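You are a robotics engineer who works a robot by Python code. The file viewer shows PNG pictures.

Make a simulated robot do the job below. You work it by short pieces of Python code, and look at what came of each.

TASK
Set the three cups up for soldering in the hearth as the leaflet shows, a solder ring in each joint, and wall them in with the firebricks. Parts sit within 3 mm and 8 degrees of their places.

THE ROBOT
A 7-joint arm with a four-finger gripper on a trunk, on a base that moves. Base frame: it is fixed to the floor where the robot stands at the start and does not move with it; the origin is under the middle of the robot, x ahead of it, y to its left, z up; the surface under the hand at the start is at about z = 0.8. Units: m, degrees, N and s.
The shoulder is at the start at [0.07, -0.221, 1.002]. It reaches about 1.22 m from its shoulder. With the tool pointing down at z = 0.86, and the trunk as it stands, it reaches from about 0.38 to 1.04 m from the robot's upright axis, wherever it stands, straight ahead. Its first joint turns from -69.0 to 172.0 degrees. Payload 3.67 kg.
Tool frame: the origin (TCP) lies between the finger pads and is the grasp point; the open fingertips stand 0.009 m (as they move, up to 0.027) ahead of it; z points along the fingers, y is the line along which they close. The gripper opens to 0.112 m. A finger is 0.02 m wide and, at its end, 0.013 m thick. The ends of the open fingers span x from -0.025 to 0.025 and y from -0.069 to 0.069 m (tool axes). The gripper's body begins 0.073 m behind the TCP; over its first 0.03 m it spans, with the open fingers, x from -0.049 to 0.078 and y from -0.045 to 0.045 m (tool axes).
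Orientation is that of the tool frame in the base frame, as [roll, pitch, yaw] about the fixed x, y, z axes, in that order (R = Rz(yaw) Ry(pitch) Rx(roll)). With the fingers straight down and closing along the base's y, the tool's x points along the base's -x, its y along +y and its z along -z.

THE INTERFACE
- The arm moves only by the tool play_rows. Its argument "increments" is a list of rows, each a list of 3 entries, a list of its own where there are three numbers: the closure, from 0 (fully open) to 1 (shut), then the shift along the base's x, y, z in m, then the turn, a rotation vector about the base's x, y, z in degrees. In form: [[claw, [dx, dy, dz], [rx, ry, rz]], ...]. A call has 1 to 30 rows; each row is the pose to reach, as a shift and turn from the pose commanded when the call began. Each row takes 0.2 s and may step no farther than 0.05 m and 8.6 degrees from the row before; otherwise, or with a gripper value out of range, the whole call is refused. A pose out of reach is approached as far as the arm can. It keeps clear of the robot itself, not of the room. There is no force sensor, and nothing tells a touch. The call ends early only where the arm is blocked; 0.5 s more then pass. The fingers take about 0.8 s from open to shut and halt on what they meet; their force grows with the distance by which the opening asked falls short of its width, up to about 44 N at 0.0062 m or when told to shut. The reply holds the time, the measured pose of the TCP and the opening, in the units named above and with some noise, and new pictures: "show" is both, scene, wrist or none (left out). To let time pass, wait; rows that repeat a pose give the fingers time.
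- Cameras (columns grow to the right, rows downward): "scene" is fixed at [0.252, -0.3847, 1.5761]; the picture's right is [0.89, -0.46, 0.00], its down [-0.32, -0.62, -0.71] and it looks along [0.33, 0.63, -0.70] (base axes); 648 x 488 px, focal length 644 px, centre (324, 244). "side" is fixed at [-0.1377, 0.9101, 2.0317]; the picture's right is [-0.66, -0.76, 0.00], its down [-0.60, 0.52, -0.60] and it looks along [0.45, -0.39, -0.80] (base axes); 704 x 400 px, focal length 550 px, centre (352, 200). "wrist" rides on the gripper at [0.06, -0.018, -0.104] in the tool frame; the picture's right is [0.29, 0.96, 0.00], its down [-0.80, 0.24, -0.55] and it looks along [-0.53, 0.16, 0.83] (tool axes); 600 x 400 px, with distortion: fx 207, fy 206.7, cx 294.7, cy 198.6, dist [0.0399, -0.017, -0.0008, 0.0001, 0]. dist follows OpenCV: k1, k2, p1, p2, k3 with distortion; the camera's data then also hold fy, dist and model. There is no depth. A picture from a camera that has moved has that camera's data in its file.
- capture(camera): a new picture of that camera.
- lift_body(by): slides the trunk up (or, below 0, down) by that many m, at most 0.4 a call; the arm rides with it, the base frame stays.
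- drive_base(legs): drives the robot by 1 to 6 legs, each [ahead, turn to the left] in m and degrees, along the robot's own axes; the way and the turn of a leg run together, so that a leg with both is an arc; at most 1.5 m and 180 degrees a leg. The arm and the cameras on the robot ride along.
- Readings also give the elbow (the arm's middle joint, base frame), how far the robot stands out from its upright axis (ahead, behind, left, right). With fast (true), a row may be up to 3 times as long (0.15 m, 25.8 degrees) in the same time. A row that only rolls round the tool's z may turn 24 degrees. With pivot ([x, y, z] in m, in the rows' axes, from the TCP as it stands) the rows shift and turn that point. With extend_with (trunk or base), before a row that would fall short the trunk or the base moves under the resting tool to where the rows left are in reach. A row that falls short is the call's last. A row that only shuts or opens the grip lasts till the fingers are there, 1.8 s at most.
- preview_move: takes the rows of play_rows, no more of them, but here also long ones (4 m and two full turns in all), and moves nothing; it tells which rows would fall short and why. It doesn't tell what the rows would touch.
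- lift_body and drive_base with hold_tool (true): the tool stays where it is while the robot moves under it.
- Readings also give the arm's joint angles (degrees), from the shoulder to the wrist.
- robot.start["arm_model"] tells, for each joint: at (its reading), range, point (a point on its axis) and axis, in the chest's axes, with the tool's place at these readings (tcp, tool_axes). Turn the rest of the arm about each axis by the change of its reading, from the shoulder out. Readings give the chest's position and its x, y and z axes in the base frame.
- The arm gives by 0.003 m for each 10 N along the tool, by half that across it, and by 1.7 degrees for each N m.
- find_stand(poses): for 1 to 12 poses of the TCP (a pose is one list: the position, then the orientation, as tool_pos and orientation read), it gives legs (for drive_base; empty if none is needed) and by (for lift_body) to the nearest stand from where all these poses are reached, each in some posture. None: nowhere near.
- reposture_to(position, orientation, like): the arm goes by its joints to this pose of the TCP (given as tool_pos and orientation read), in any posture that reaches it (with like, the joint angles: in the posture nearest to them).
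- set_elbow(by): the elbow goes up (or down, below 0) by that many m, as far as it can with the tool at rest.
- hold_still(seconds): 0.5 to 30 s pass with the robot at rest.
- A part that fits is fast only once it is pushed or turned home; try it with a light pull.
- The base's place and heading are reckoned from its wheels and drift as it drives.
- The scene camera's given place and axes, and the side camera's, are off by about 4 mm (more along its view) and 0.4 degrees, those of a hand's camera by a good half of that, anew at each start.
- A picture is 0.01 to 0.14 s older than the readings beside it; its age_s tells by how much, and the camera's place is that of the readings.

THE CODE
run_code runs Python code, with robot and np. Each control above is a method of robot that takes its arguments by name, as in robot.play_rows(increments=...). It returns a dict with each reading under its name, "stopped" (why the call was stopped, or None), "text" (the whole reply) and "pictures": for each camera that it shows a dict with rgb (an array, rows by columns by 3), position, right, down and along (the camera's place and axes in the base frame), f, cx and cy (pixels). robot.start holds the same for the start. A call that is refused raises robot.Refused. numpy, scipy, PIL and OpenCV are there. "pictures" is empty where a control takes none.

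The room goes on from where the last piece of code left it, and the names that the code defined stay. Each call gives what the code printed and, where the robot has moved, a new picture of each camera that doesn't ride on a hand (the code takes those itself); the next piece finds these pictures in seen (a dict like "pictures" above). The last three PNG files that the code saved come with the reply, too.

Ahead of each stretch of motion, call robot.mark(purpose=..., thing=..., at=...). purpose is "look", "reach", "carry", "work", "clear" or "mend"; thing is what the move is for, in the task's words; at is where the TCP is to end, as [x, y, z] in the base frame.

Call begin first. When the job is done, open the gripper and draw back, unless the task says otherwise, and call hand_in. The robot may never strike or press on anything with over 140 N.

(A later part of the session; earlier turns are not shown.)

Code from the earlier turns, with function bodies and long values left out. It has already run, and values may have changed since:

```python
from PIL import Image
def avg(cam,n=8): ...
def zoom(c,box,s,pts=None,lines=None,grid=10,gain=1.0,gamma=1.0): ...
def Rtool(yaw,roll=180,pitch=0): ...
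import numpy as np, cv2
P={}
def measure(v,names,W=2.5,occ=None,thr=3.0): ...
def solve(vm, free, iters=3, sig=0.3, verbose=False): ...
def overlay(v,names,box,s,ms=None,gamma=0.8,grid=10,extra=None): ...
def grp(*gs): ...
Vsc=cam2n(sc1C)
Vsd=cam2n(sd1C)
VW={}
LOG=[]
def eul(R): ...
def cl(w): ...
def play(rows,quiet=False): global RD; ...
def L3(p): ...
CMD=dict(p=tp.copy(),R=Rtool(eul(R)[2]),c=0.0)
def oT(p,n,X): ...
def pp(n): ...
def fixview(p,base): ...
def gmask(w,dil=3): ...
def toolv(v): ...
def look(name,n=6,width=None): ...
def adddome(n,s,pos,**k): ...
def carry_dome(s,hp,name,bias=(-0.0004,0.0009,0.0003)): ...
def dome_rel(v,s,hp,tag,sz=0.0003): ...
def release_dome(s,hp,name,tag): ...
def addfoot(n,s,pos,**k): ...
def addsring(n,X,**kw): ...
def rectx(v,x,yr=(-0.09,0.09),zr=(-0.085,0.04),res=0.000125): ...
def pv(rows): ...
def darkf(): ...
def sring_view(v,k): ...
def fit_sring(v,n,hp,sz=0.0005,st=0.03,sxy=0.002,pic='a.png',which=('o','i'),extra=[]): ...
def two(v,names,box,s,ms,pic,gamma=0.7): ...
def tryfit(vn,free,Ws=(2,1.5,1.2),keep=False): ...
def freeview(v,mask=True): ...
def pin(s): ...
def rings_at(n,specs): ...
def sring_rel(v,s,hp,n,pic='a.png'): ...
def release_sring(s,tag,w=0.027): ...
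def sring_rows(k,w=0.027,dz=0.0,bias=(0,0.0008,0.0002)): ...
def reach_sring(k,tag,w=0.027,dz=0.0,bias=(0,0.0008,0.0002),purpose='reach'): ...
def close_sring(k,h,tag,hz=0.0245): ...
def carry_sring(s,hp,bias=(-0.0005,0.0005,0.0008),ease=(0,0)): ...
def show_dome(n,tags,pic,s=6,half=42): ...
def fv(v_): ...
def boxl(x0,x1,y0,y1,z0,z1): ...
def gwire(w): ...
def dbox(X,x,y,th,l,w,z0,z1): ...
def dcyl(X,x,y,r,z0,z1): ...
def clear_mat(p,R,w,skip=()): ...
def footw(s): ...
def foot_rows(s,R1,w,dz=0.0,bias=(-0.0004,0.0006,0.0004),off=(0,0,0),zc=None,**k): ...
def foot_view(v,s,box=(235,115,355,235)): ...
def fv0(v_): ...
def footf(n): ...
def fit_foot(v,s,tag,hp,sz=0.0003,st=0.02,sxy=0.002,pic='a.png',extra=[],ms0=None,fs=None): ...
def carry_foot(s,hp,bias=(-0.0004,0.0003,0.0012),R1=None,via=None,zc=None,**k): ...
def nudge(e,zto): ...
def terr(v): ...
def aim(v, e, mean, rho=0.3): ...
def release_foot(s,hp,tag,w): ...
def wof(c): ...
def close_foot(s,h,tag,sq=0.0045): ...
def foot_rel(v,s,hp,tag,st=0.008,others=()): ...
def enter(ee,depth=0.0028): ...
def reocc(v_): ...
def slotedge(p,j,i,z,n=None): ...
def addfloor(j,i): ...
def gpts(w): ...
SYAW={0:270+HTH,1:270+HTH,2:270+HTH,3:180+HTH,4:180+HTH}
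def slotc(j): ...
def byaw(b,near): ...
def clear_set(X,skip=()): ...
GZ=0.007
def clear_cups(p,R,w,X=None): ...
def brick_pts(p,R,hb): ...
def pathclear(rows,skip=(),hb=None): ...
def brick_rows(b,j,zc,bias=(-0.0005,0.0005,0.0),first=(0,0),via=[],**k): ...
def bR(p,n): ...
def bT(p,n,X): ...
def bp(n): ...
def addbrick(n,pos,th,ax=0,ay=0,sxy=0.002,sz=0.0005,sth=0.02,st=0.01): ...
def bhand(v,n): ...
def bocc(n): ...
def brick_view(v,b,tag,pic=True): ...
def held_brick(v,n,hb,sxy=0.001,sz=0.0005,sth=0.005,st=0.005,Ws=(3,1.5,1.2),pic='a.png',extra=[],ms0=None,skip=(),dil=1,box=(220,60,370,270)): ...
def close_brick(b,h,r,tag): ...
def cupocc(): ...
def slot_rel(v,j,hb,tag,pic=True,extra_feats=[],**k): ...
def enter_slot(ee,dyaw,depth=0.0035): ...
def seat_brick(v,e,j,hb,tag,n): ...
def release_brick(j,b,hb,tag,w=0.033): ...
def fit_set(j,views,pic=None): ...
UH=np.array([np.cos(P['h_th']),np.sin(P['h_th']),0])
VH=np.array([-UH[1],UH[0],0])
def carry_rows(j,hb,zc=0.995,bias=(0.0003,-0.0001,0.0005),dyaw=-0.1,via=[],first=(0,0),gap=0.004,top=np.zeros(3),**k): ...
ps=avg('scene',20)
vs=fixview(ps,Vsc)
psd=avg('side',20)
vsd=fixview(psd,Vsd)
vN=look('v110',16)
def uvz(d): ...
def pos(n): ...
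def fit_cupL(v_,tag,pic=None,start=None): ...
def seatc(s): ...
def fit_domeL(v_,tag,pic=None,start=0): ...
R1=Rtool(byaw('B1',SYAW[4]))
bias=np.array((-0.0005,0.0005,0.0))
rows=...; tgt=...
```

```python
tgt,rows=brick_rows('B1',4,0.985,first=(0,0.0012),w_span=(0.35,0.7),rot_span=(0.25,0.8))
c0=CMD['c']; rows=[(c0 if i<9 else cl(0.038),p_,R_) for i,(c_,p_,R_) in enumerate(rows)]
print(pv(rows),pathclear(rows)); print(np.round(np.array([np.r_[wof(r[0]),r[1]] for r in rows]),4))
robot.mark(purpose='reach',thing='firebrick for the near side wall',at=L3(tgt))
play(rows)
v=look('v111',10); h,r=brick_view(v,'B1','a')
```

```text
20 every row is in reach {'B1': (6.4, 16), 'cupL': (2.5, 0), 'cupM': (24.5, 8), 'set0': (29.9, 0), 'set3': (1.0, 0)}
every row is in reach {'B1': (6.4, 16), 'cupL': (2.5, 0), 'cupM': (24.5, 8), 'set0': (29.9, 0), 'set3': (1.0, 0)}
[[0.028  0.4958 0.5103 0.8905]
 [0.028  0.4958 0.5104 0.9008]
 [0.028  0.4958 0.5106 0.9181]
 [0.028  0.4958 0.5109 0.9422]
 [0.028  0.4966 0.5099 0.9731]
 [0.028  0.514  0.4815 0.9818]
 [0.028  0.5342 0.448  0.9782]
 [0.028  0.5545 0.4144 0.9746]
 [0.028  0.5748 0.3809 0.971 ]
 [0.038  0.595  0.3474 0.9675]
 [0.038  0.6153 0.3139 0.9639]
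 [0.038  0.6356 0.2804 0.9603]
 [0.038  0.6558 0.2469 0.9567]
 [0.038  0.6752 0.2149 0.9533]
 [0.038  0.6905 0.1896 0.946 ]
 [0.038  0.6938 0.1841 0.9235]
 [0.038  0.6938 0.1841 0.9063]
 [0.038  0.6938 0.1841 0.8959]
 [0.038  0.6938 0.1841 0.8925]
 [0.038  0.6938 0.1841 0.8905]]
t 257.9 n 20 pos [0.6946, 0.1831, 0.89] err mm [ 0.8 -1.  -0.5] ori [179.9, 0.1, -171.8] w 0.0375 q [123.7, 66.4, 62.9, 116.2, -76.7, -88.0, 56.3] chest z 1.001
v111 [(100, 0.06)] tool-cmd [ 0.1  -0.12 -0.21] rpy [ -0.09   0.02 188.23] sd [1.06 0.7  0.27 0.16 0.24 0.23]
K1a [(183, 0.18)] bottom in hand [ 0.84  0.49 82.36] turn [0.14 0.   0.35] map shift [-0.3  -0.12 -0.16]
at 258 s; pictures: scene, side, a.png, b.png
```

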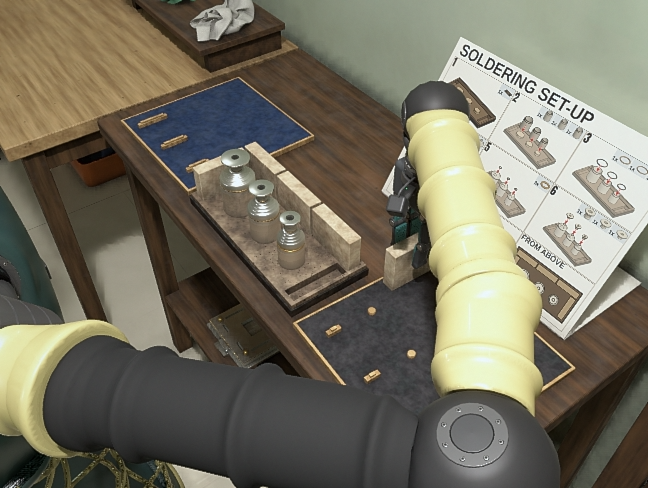

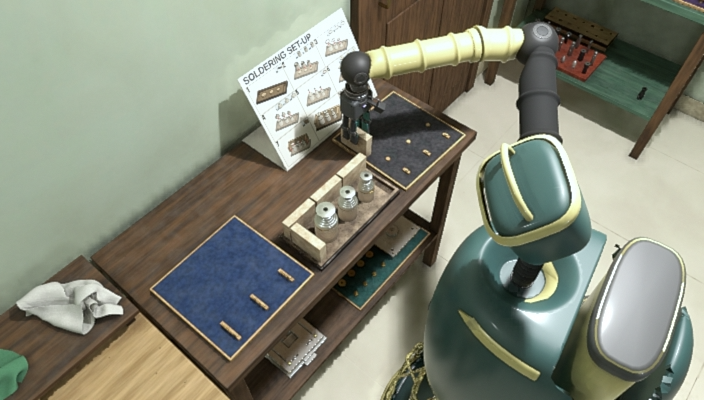

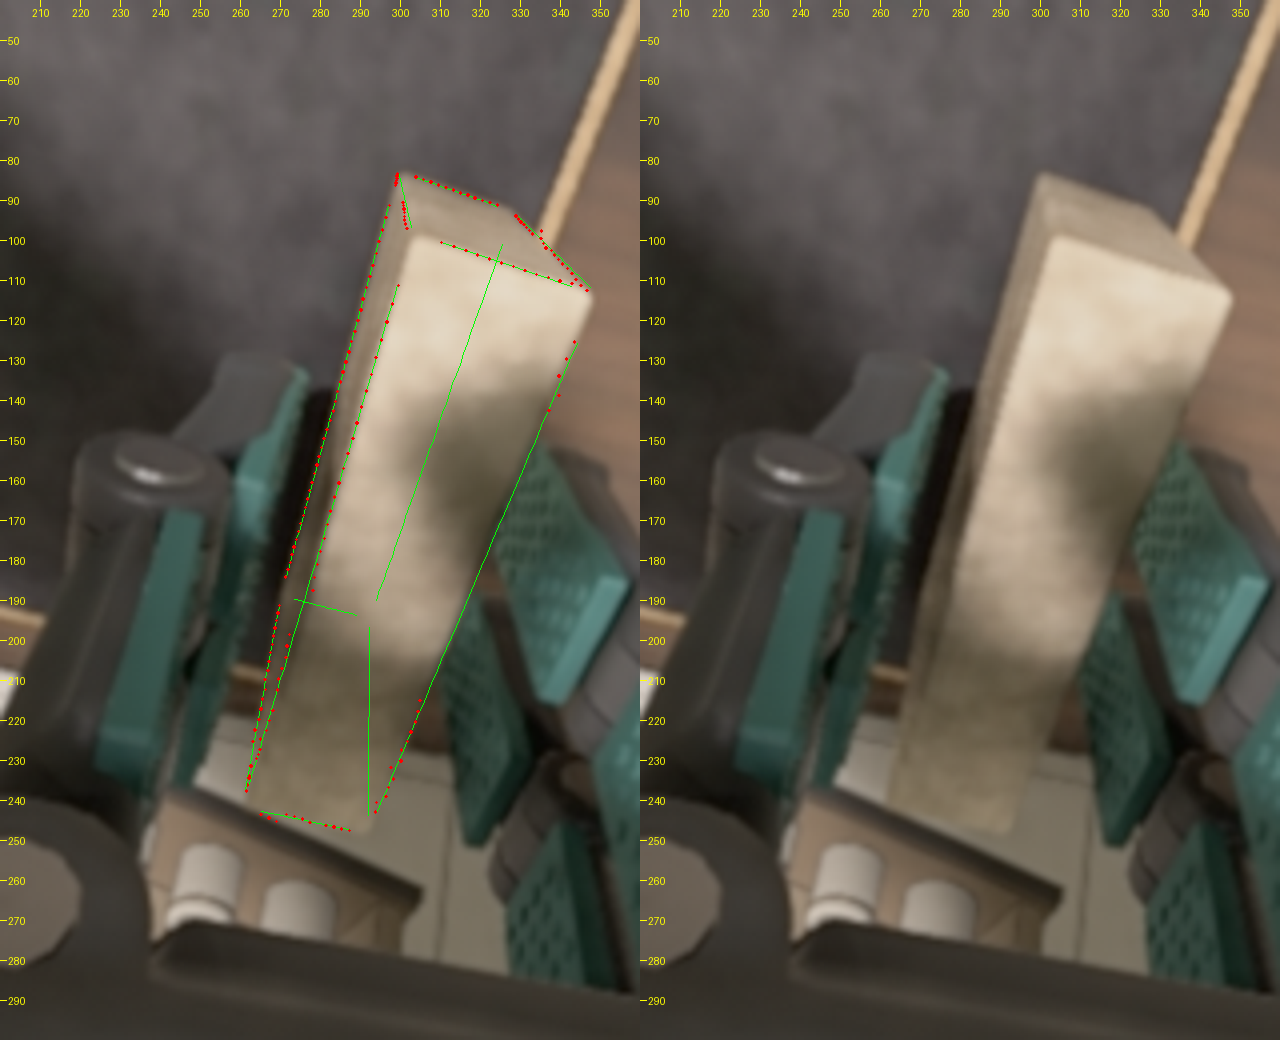

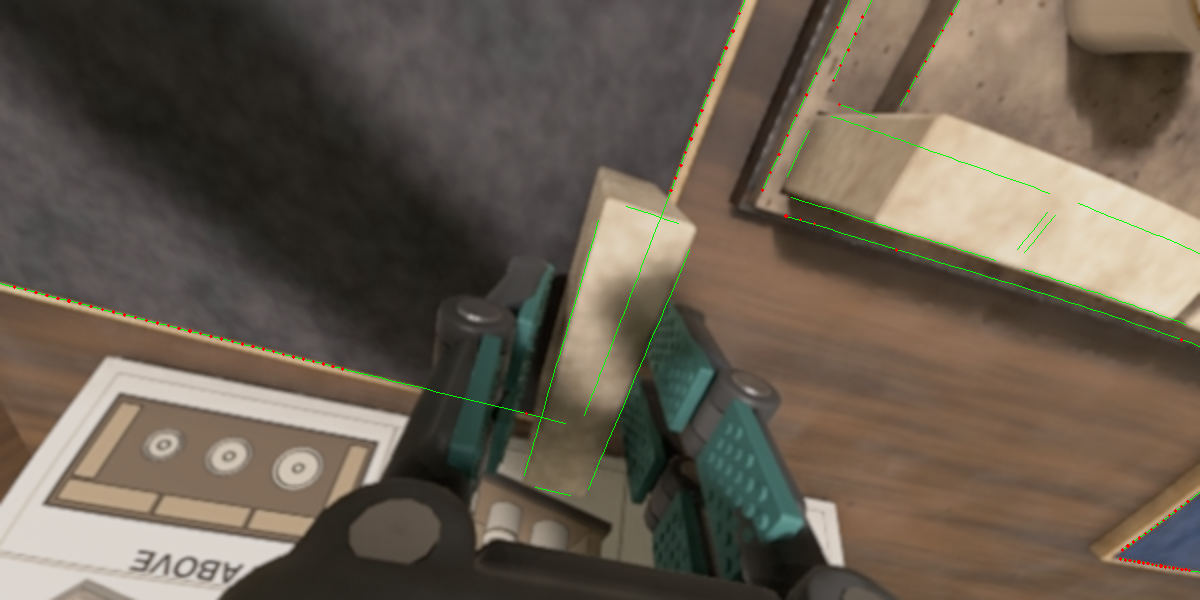

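```python
ps_old,psd_old,vs_old,vsd_old=ps,psd,vs,vsd
ps=avg('scene',24); vs=fixview(ps,Vsc); psd=avg('side',24); vsd=fixview(psd,Vsd)
for j in range(4): fit_set(j,[vs,vsd])
a=zoom(ps_old,(190,135,320,275),7,gamma=0.8); b=zoom(ps,(190,135,320,275),7,gamma=0.8)
im=Image.new('RGB',(a.width*2,a.height)); im.paste(a,(0,0)); im.paste(b,(a.width,0)); im.save('a.png')
a=zoom(psd_old,(280,160,390,270),8,gamma=0.8); b=zoom(psd,(280,160,390,270),8,gamma=0.8)
im=Image.new('RGB',(a.width*2,a.height)); im.paste(a,(0,0)); im.paste(b,(a.width,0)); im.save('b.png')
```

```text
S0 [(110, 0.06), (120, 0.08)] middle - its place (u,v,z) mm [-0.86  0.01 -0.05] yaw 0.4 tilt [0.11 0.32]
S1 [(130, 0.09), (116, 0.09)] middle - its place (u,v,z) mm [ 0.02 -0.28 -0.27] yaw -0.17 tilt [ 0.11 -0.54]
S2 [(143, 0.08), (126, 0.17)] middle - its place (u,v,z) mm [-1.26 -0.08 -0.39] yaw 0.12 tilt [0.2  1.43]
S3 [(76, 0.11), (147, 0.13)] middle - its place (u,v,z) mm [-0.24 -0.85  0.06] yaw 0.18 tilt [-0.5  -0.69]
at 258 s; pictures: a.png, b.png
```

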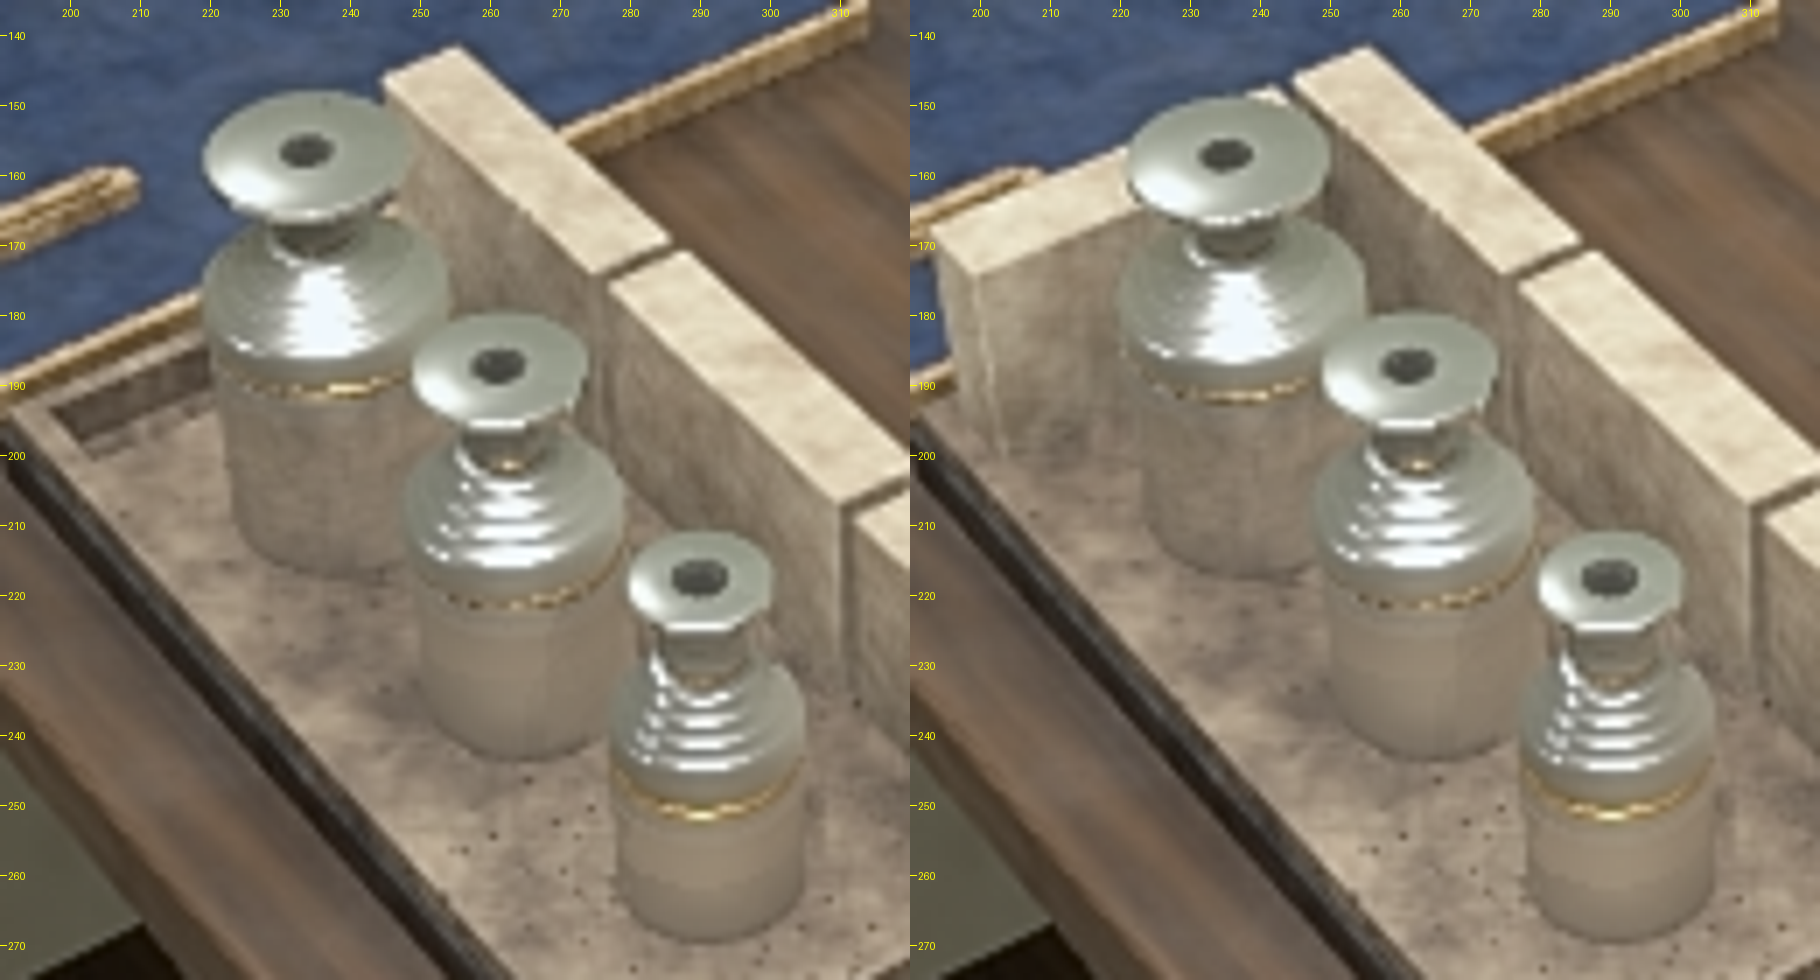

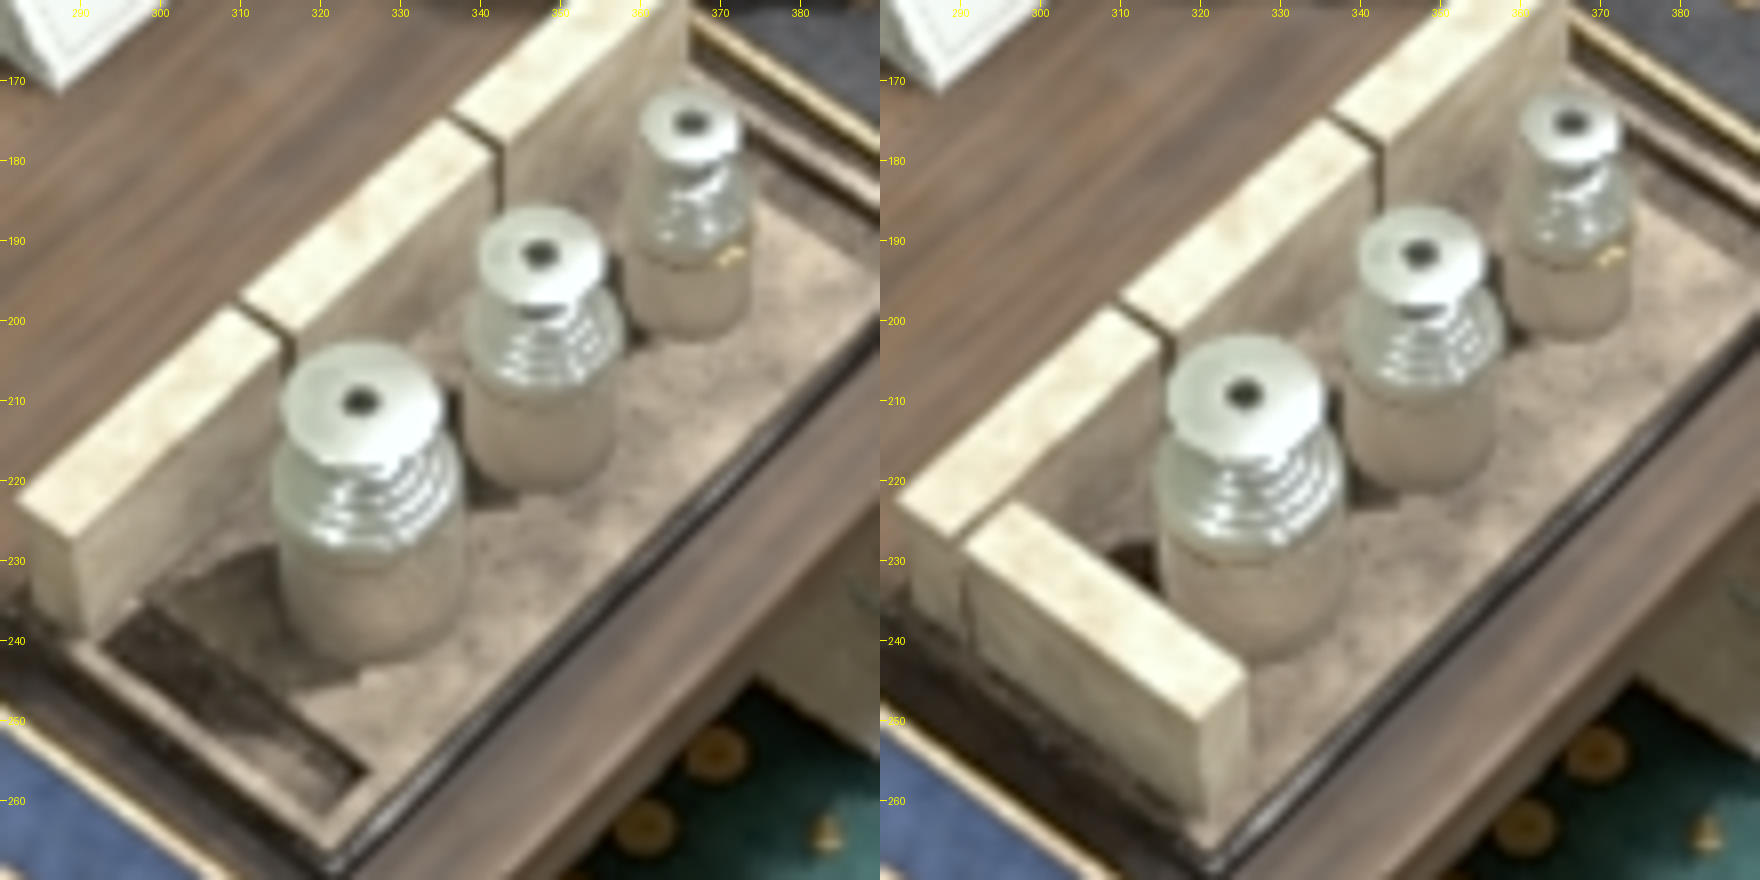

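```python
def feet_fixed(views,tag):
    for s in 'LMS':
        n='F'+s+'z'+tag; addfoot(n,s,np.r_[seatc(s)[:2],P['F'+s+'1_z']],sxy=0.004,sz=0.002,st=0.02)
        for W in (2.5,1.5,1.2):
            vm=[(dict(v_,occ={}),None) for v_ in views]; vm=[(v_,measure(v_,[n+'.far',n+'.hole'],W)) for v_,_ in vm]; sd,stats=solve(vm,pp(n))
        top=oT(P,n,np.array([[0,0,P['sF_H']]]))[0]; ax=oT(P,n,np.array([[0,0,1.]]))[0]-pos(n)
        print(tag,s,stats,'top - seat',uvz(top-seatc(s)).round(2),'lean',np.degrees(uvz(ax)[:2]/1000).round(2))
feet_fixed([vs_old,vsd_old],'old'); feet_fixed([vs,vsd],'new')
hb=close_brick('B1',h,r,'v112'); hb=(hb[0],np.array([hb[1][0],hb[1][1],0.15])); print(hb)
hov,rows=carry_rows(4,hb,zc=0.995,rot_span=(0.25,0.7),bias=(-0.0003,0.0003,0.0006),top=-0.012*VH-0.006*UH)
print(np.round(np.array([r_[1] for r_ in rows]),4))
```

```text
old L [(72, 0.08), (73, 0.21)] top - seat [ -0.05   1.23 107.57] lean [-0.16  0.1 ]
old M [(72, 0.12), (72, 0.15)] top - seat [-0.51  1.01 99.21] lean [0.34 0.65]
old S [(72, 0.12), (67, 0.37)] top - seat [ 1.27  0.22 91.18] lean [0.51 0.35]
new L [(72, 0.11), (72, 0.21)] top - seat [  0.87  -1.76 107.68] lean [0.39 0.26]
new M [(68, 0.11), (72, 0.15)] top - seat [-0.51  1.06 99.22] lean [0.4  0.51]
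new S [(72, 0.12), (68, 0.38)] top - seat [ 0.89 -0.5  91.97] lean [0.39 0.61]
t 259.1 n 1 pos [0.6944, 0.1832, 0.8897] err mm [ 0.6 -0.9 -0.8] ori [179.9, 0.1, -171.7] w 0.0238 q [123.7, 66.4, 62.8, 116.2, -76.7, -88.0, 56.2] chest z 1.001
v112 [(101, 0.05)] tool-cmd [-0.11 -0.06 -0.17] rpy [ -0.01  -0.   188.27] sd [1.06 0.69 0.27 0.16 0.24 0.22]
K1g [(104, 0.25)] bottom in hand [ 0.96  0.66 82.9 ] turn [-0.68  0.01  0.11] sd [0.08 0.09 0.2  1.96 1.17 1.04]
(array([0.001 , 0.0007, 0.0829]), array([-0.6846,  0.0128,  0.15  ]))
14 every row is in reach {'cupS': (14.8, 13), 'set2': (4.0, 11)}
[[0.6938 0.1841 0.8959]
 [0.6938 0.1841 0.9122]
 [0.6938 0.1841 0.9394]
 [0.6937 0.1841 0.9765]
 [0.6655 0.1899 0.995 ]
 [0.6272 0.1978 0.995 ]
 [0.5888 0.2056 0.995 ]
 [0.551  0.2138 0.9924]
 [0.5433 0.2208 0.9589]
 [0.5446 0.2249 0.9321]
 [0.5453 0.2273 0.916 ]
 [0.5456 0.2281 0.9106]
 [0.5456 0.2281 0.9076]
 [0.5456 0.2281 0.9066]]
at 259 s; pictures: scene, side, a.png
```

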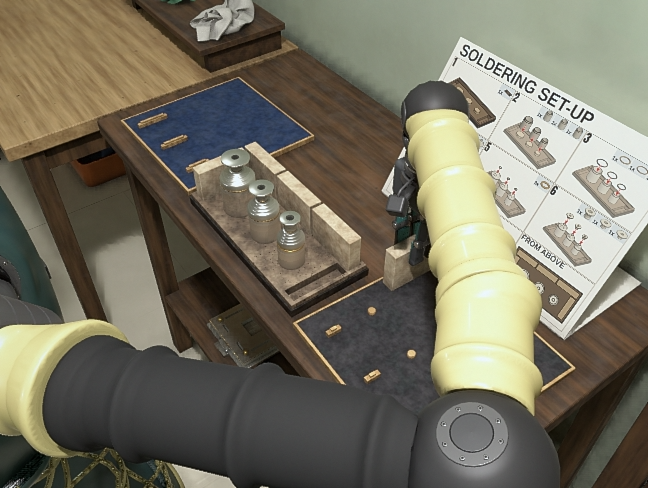

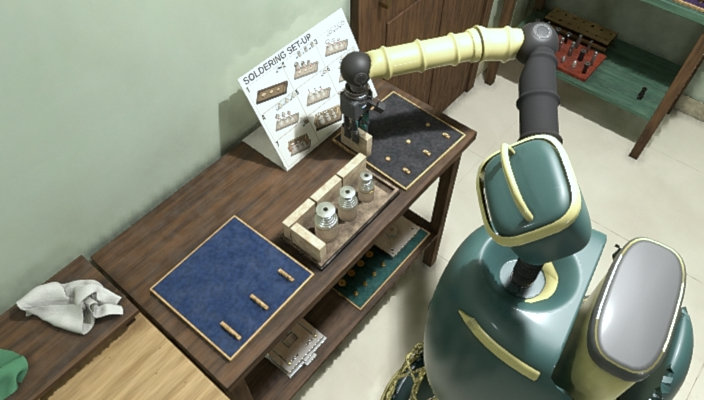

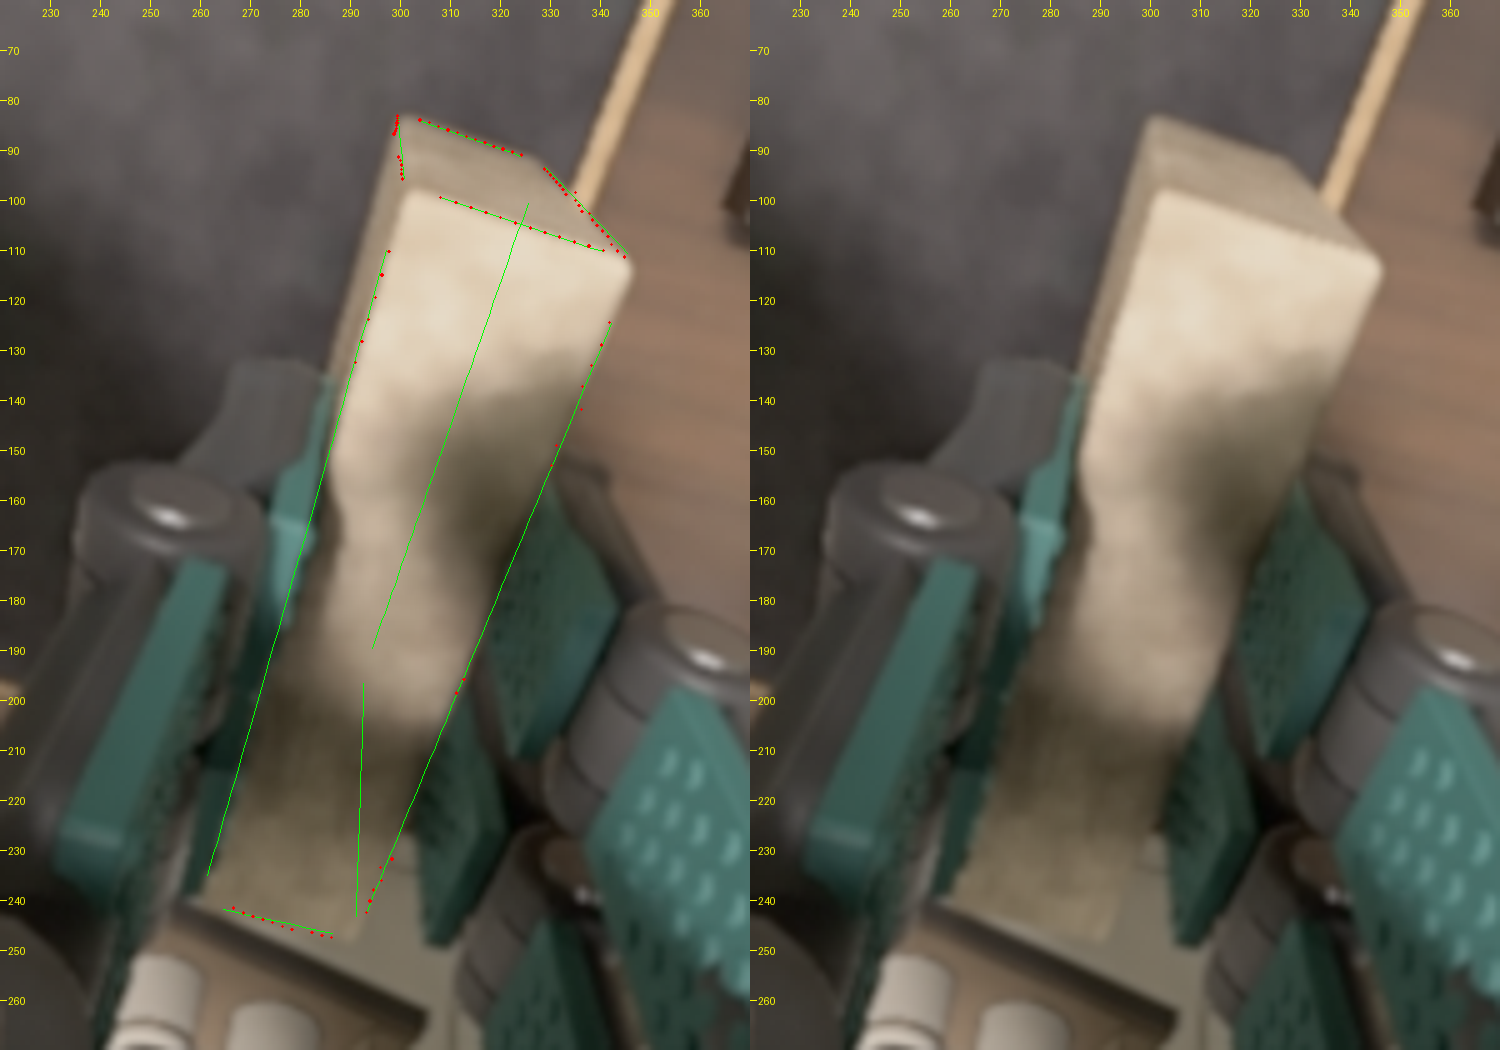

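```python
hb=(hb[0]*[1,0.6,1],np.array([-0.4,0.0,0.15]))
hov,rows=carry_rows(4,hb,zc=0.998,rot_span=(0.25,0.7),bias=(-0.0003,0.0003,0.0006),top=-0.012*VH-0.011*UH,step=0.033)
print(np.round(np.array([np.r_[uvz(r_[1]-hov)] for r_ in rows]),1))
robot.mark(purpose='carry',thing='firebrick for the near side wall',at=L3(hov-[0,0,0.019]))
play(rows)
v=look('v113',10); e,e0,dy=slot_rel(v,4,hb,'1h')
print(terr(v))
```

```text
17 every row is in reach {'cupS': (14.5, 16), 'set2': (4.0, 14)}
[[138.8 -68.5 -12.6]
 [138.8 -68.5  -1.8]
 [138.8 -68.5  16.2]
 [138.8 -68.5  41.3]
 [138.7 -68.4  72.7]
 [118.3 -60.8  91.4]
 [ 88.1 -49.4  91.4]
 [ 57.8 -38.   91.4]
 [ 27.6 -26.6  91.4]
 [ -2.1 -14.9  88.7]
 [ -7.1  -7.8  60.5]
 [ -4.   -4.4  35.8]
 [ -1.8  -1.9  18.1]
 [ -0.4  -0.5   7.5]
 [  0.    0.    4. ]
 [  0.    0.    1. ]
 [  0.    0.    0. ]]
t 262.7 n 17 pos [0.5445, 0.2283, 0.9065] err mm [-1.  -0.1 -0.1] ori [180.0, 0.0, -170.4] w 0.0238 q [128.4, 67.2, 64.9, 134.4, -72.3, -87.9, 72.2] chest z 1.0011
v113 [(176, 0.07)] tool-cmd [-1.24  0.25  0.57] rpy [ -0.09   0.09 189.58] sd [1.14 0.38 0.25 0.09 0.37 0.15]
K1h [(87, 0.17)] bottom in hand [ 0.56  0.71 82.78] turn [-0.68 -0.28  0.21] sd [0.08 0.08 0.23 1.66 1.12 1.06]
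brick bottom - slot mouth (u,v,z) [-0.4   0.55  4.1 ] by hand [-0.8   0.24  3.97] yaw off -0.24 -0.18 tilt [ 0.82 -0.24]
[-0.0012  0.0003  0.0006]
at 263 s; pictures: scene, side, a.png, b.png
```

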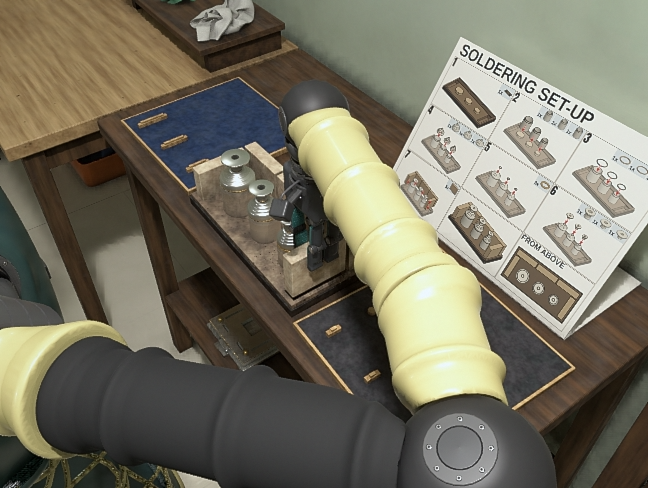

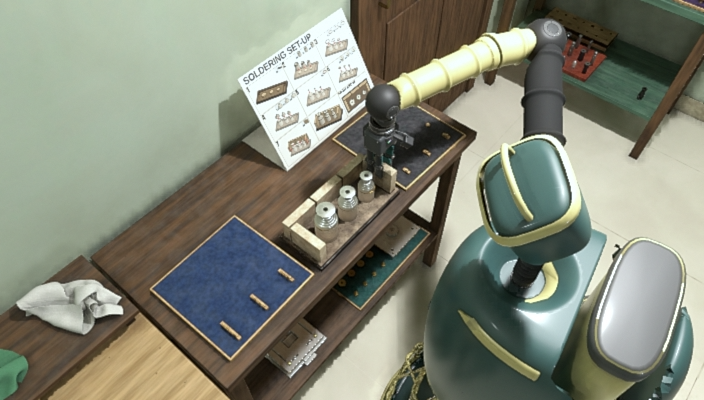

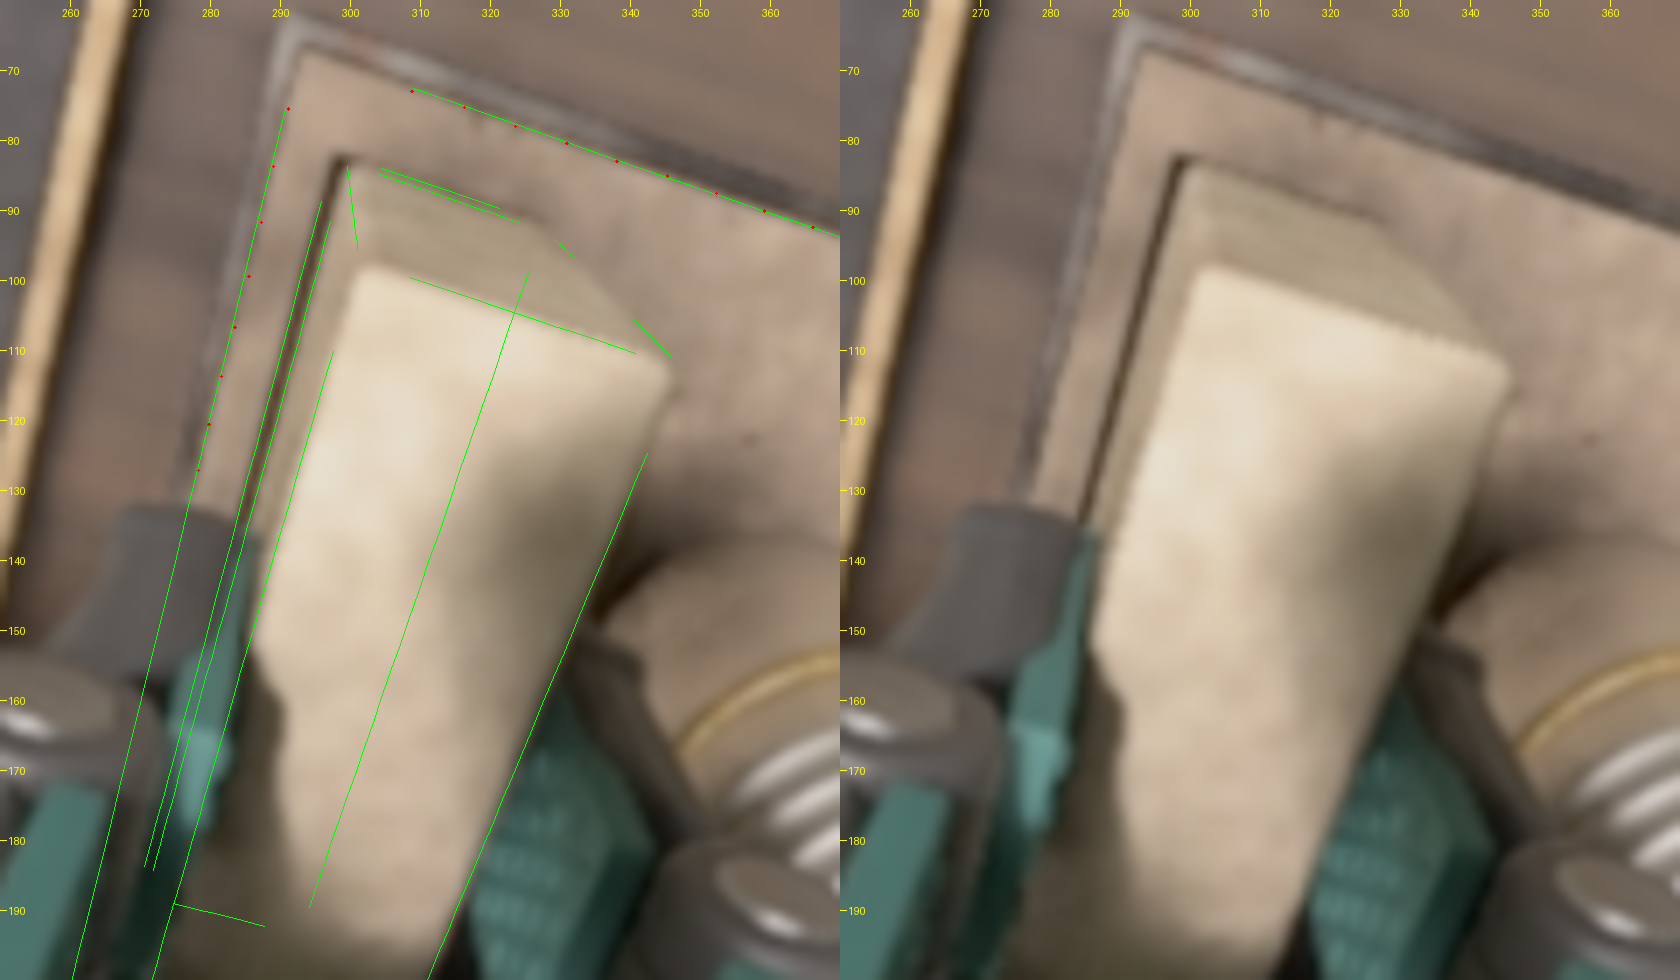

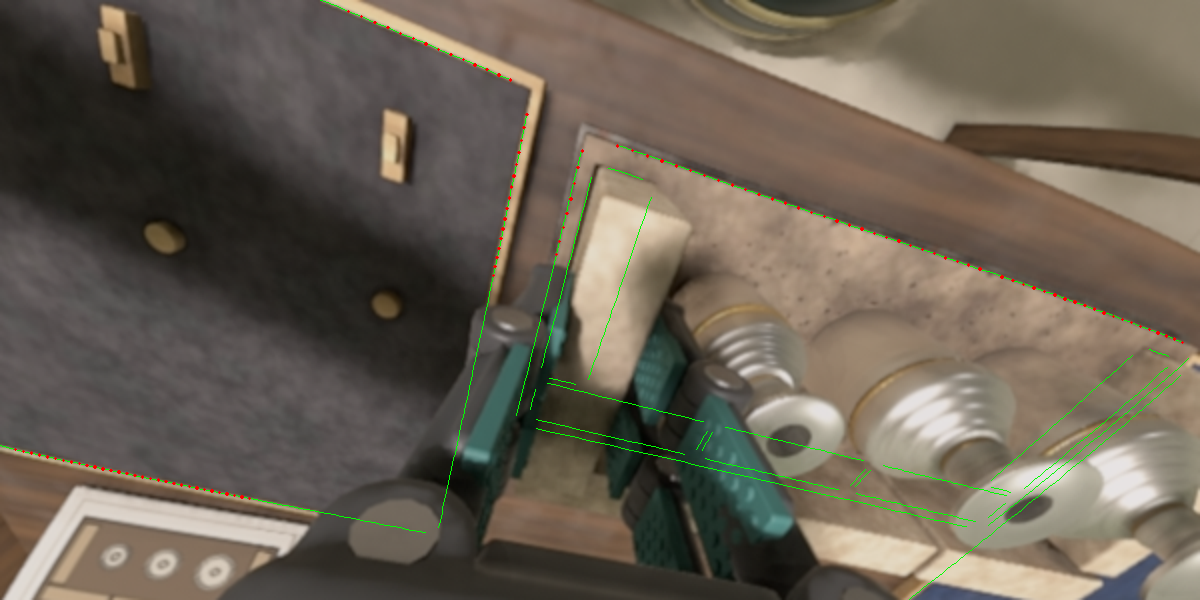

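```python
ee=aim(v,0.65*e+0.35*e0,(-0.0005,0.0004,0.0007)); print(uvz(ee))
hb=(np.array([0.0007,0.0006,0.08285]),np.array([-0.6,-0.15,0.18]))
enter_slot(np.r_[(0.0005*VH-0.0001*UH)[:2],0.0041],0.15)
v=look('v114',10); e,e0,dy=slot_rel(v,4,hb,'1i')
print(terr(v))
```

```text
[-0.0132  0.4579  4.1438]
t 263.8 n 4 pos [0.546, 0.2274, 0.8986] err mm [ 0.3 -0.5 -0.4] ori [180.0, 0.0, -170.4] w 0.0238 q [128.0, 67.2, 64.4, 134.5, -73.1, -87.4, 72.2] chest z 1.0011
v114 [(171, 0.09)] tool-cmd [-0.66  0.35  0.29] rpy [ -0.07   0.13 189.55] sd [1.16 0.41 0.25 0.09 0.37 0.16]
K1i [(95, 0.17)] bottom in hand [ 0.55  1.04 82.94] turn [-0.88 -0.28  0.12] sd [0.07 0.08 0.25 1.47 1.14 1.04]
brick bottom - slot mouth (u,v,z) [ 0.35  0.36 -3.95] by hand [ 0.19 -0.08 -3.86] yaw off -0.18 -0.24 tilt [ 1.01 -0.24]
[-0.0007  0.0004  0.0003]
at 264 s; pictures: scene, side, a.png, b.png
```

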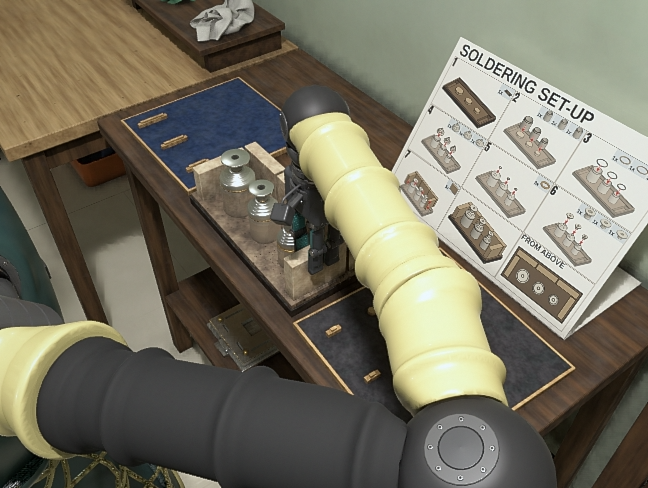

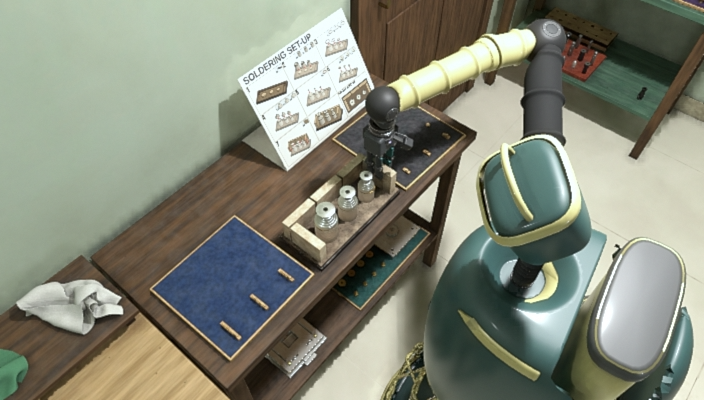

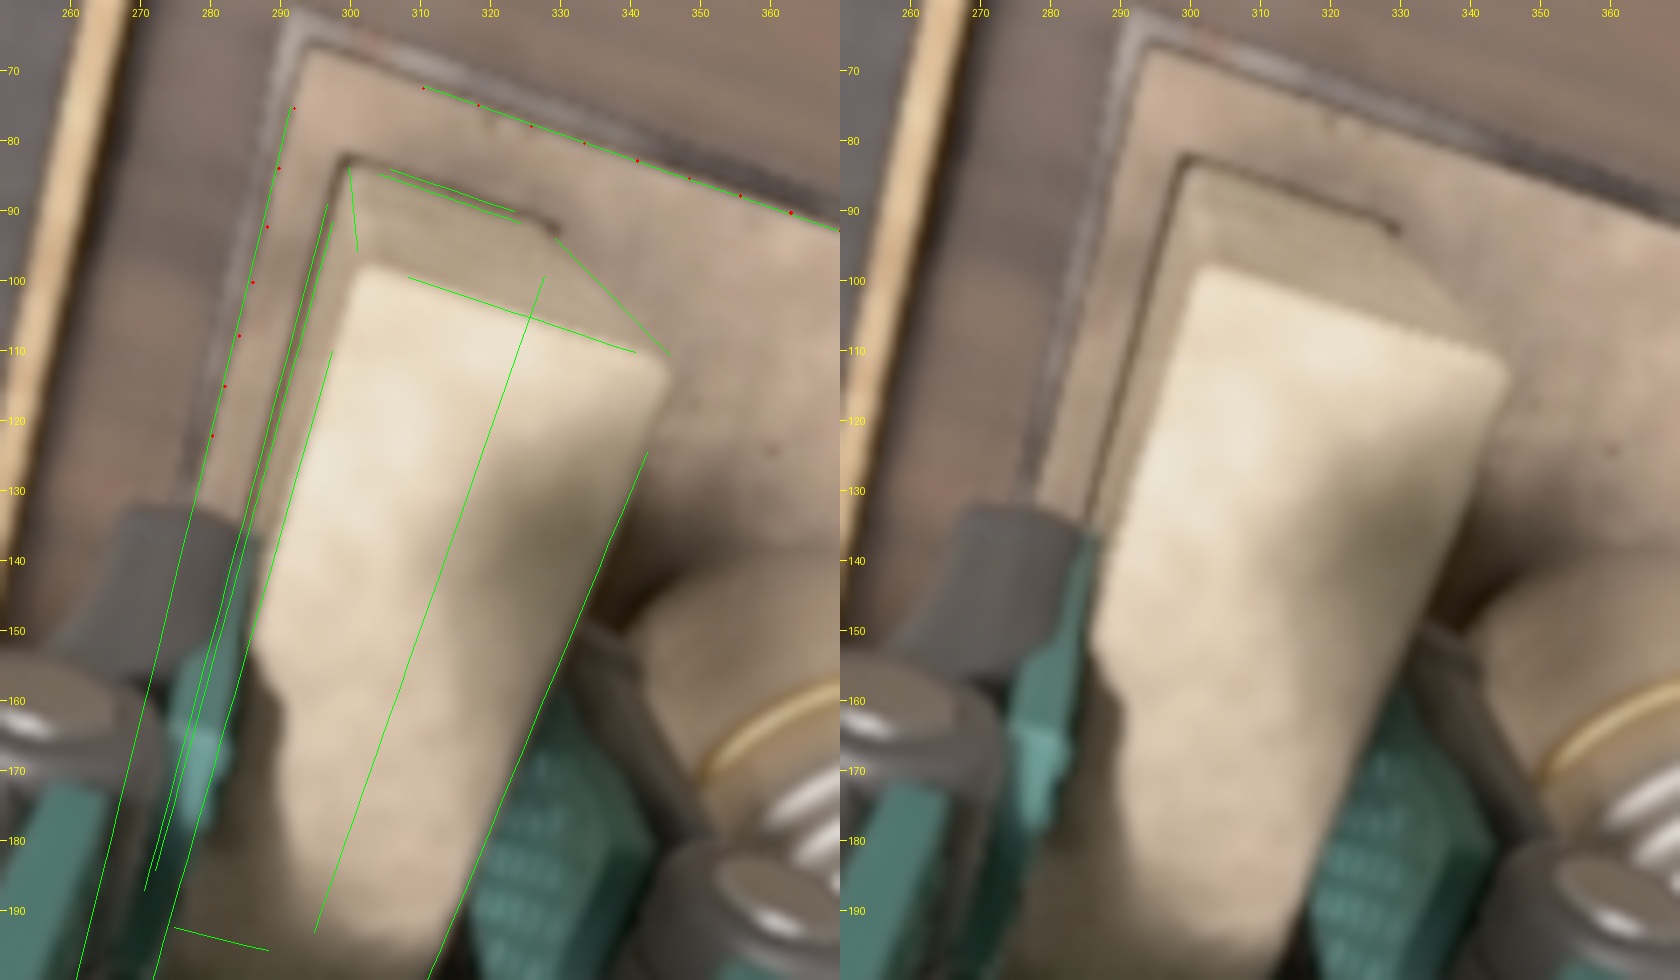

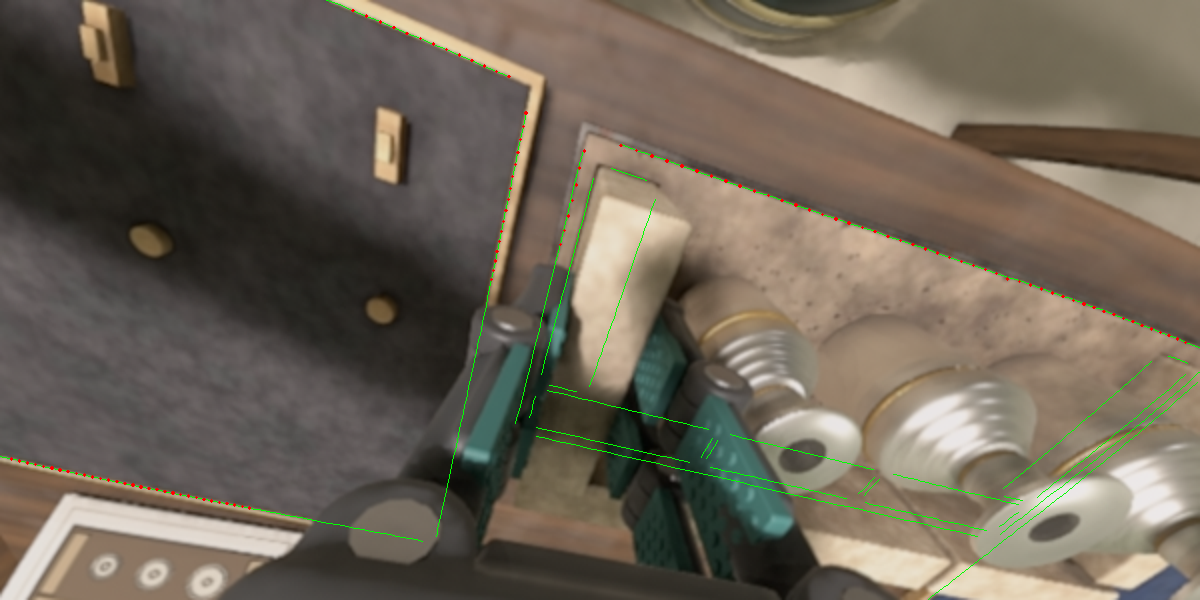

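```python
v,e,e0=seat_brick(v,(e+e0)/2,4,hb,'v115','1j')
t,R=toolv(v)
for w_ in (0.024,0.028,0.030,0.032,0.036,0.044):
    print(w_,[float(clear_cups(None,None,w_,t+[0,0,dz]+gpts(w_)@R.T)['cupS']) for dz in (0,0.005,0.01,0.02,0.03,0.04)])
```

```text
t 265.0 n 4 pos [0.547, 0.2275, 0.8863] err mm [ 1.3 -0.4 -0.8] ori [179.9, 0.0, -170.3] w 0.0238 q [127.3, 67.4, 63.5, 134.9, -74.4, -86.3, 72.1] chest z 1.0011
v115 [(165, 0.12)] tool-cmd [-0.24 -0.48 -0.11] rpy [ -0.3    0.16 189.7 ] sd [1.15 0.4  0.26 0.08 0.36 0.17]
K1j [(47, 0.08)] bottom in hand [ 0.18  0.46 82.45] turn [-0.53 -0.6   0.25] sd [0.26 0.35 0.19 1.44 4.52 3.03]
brick bottom - slot mouth (u,v,z) [  1.04  -0.78 -15.81] by hand [  0.51  -0.64 -16.21] yaw off -0.16 -0.09 tilt [ 0.95 -0.6 ]
0.024 [12.5, 12.7, 13.0, 15.4, 20.2, 20.6]
0.028 [10.8, 10.8, 11.1, 13.5, 18.5, 18.6]
0.03 [9.9, 9.8, 10.1, 12.5, 17.7, 17.6]
0.032 [8.9, 8.8, 9.1, 11.6, 16.7, 16.6]
0.036 [7.1, 6.8, 7.3, 9.8, 14.7, 14.6]
0.044 [3.3, 2.8, 3.4, 6.8, 10.7, 10.6]
at 265 s; pictures: scene, side, a.png, b.png
```

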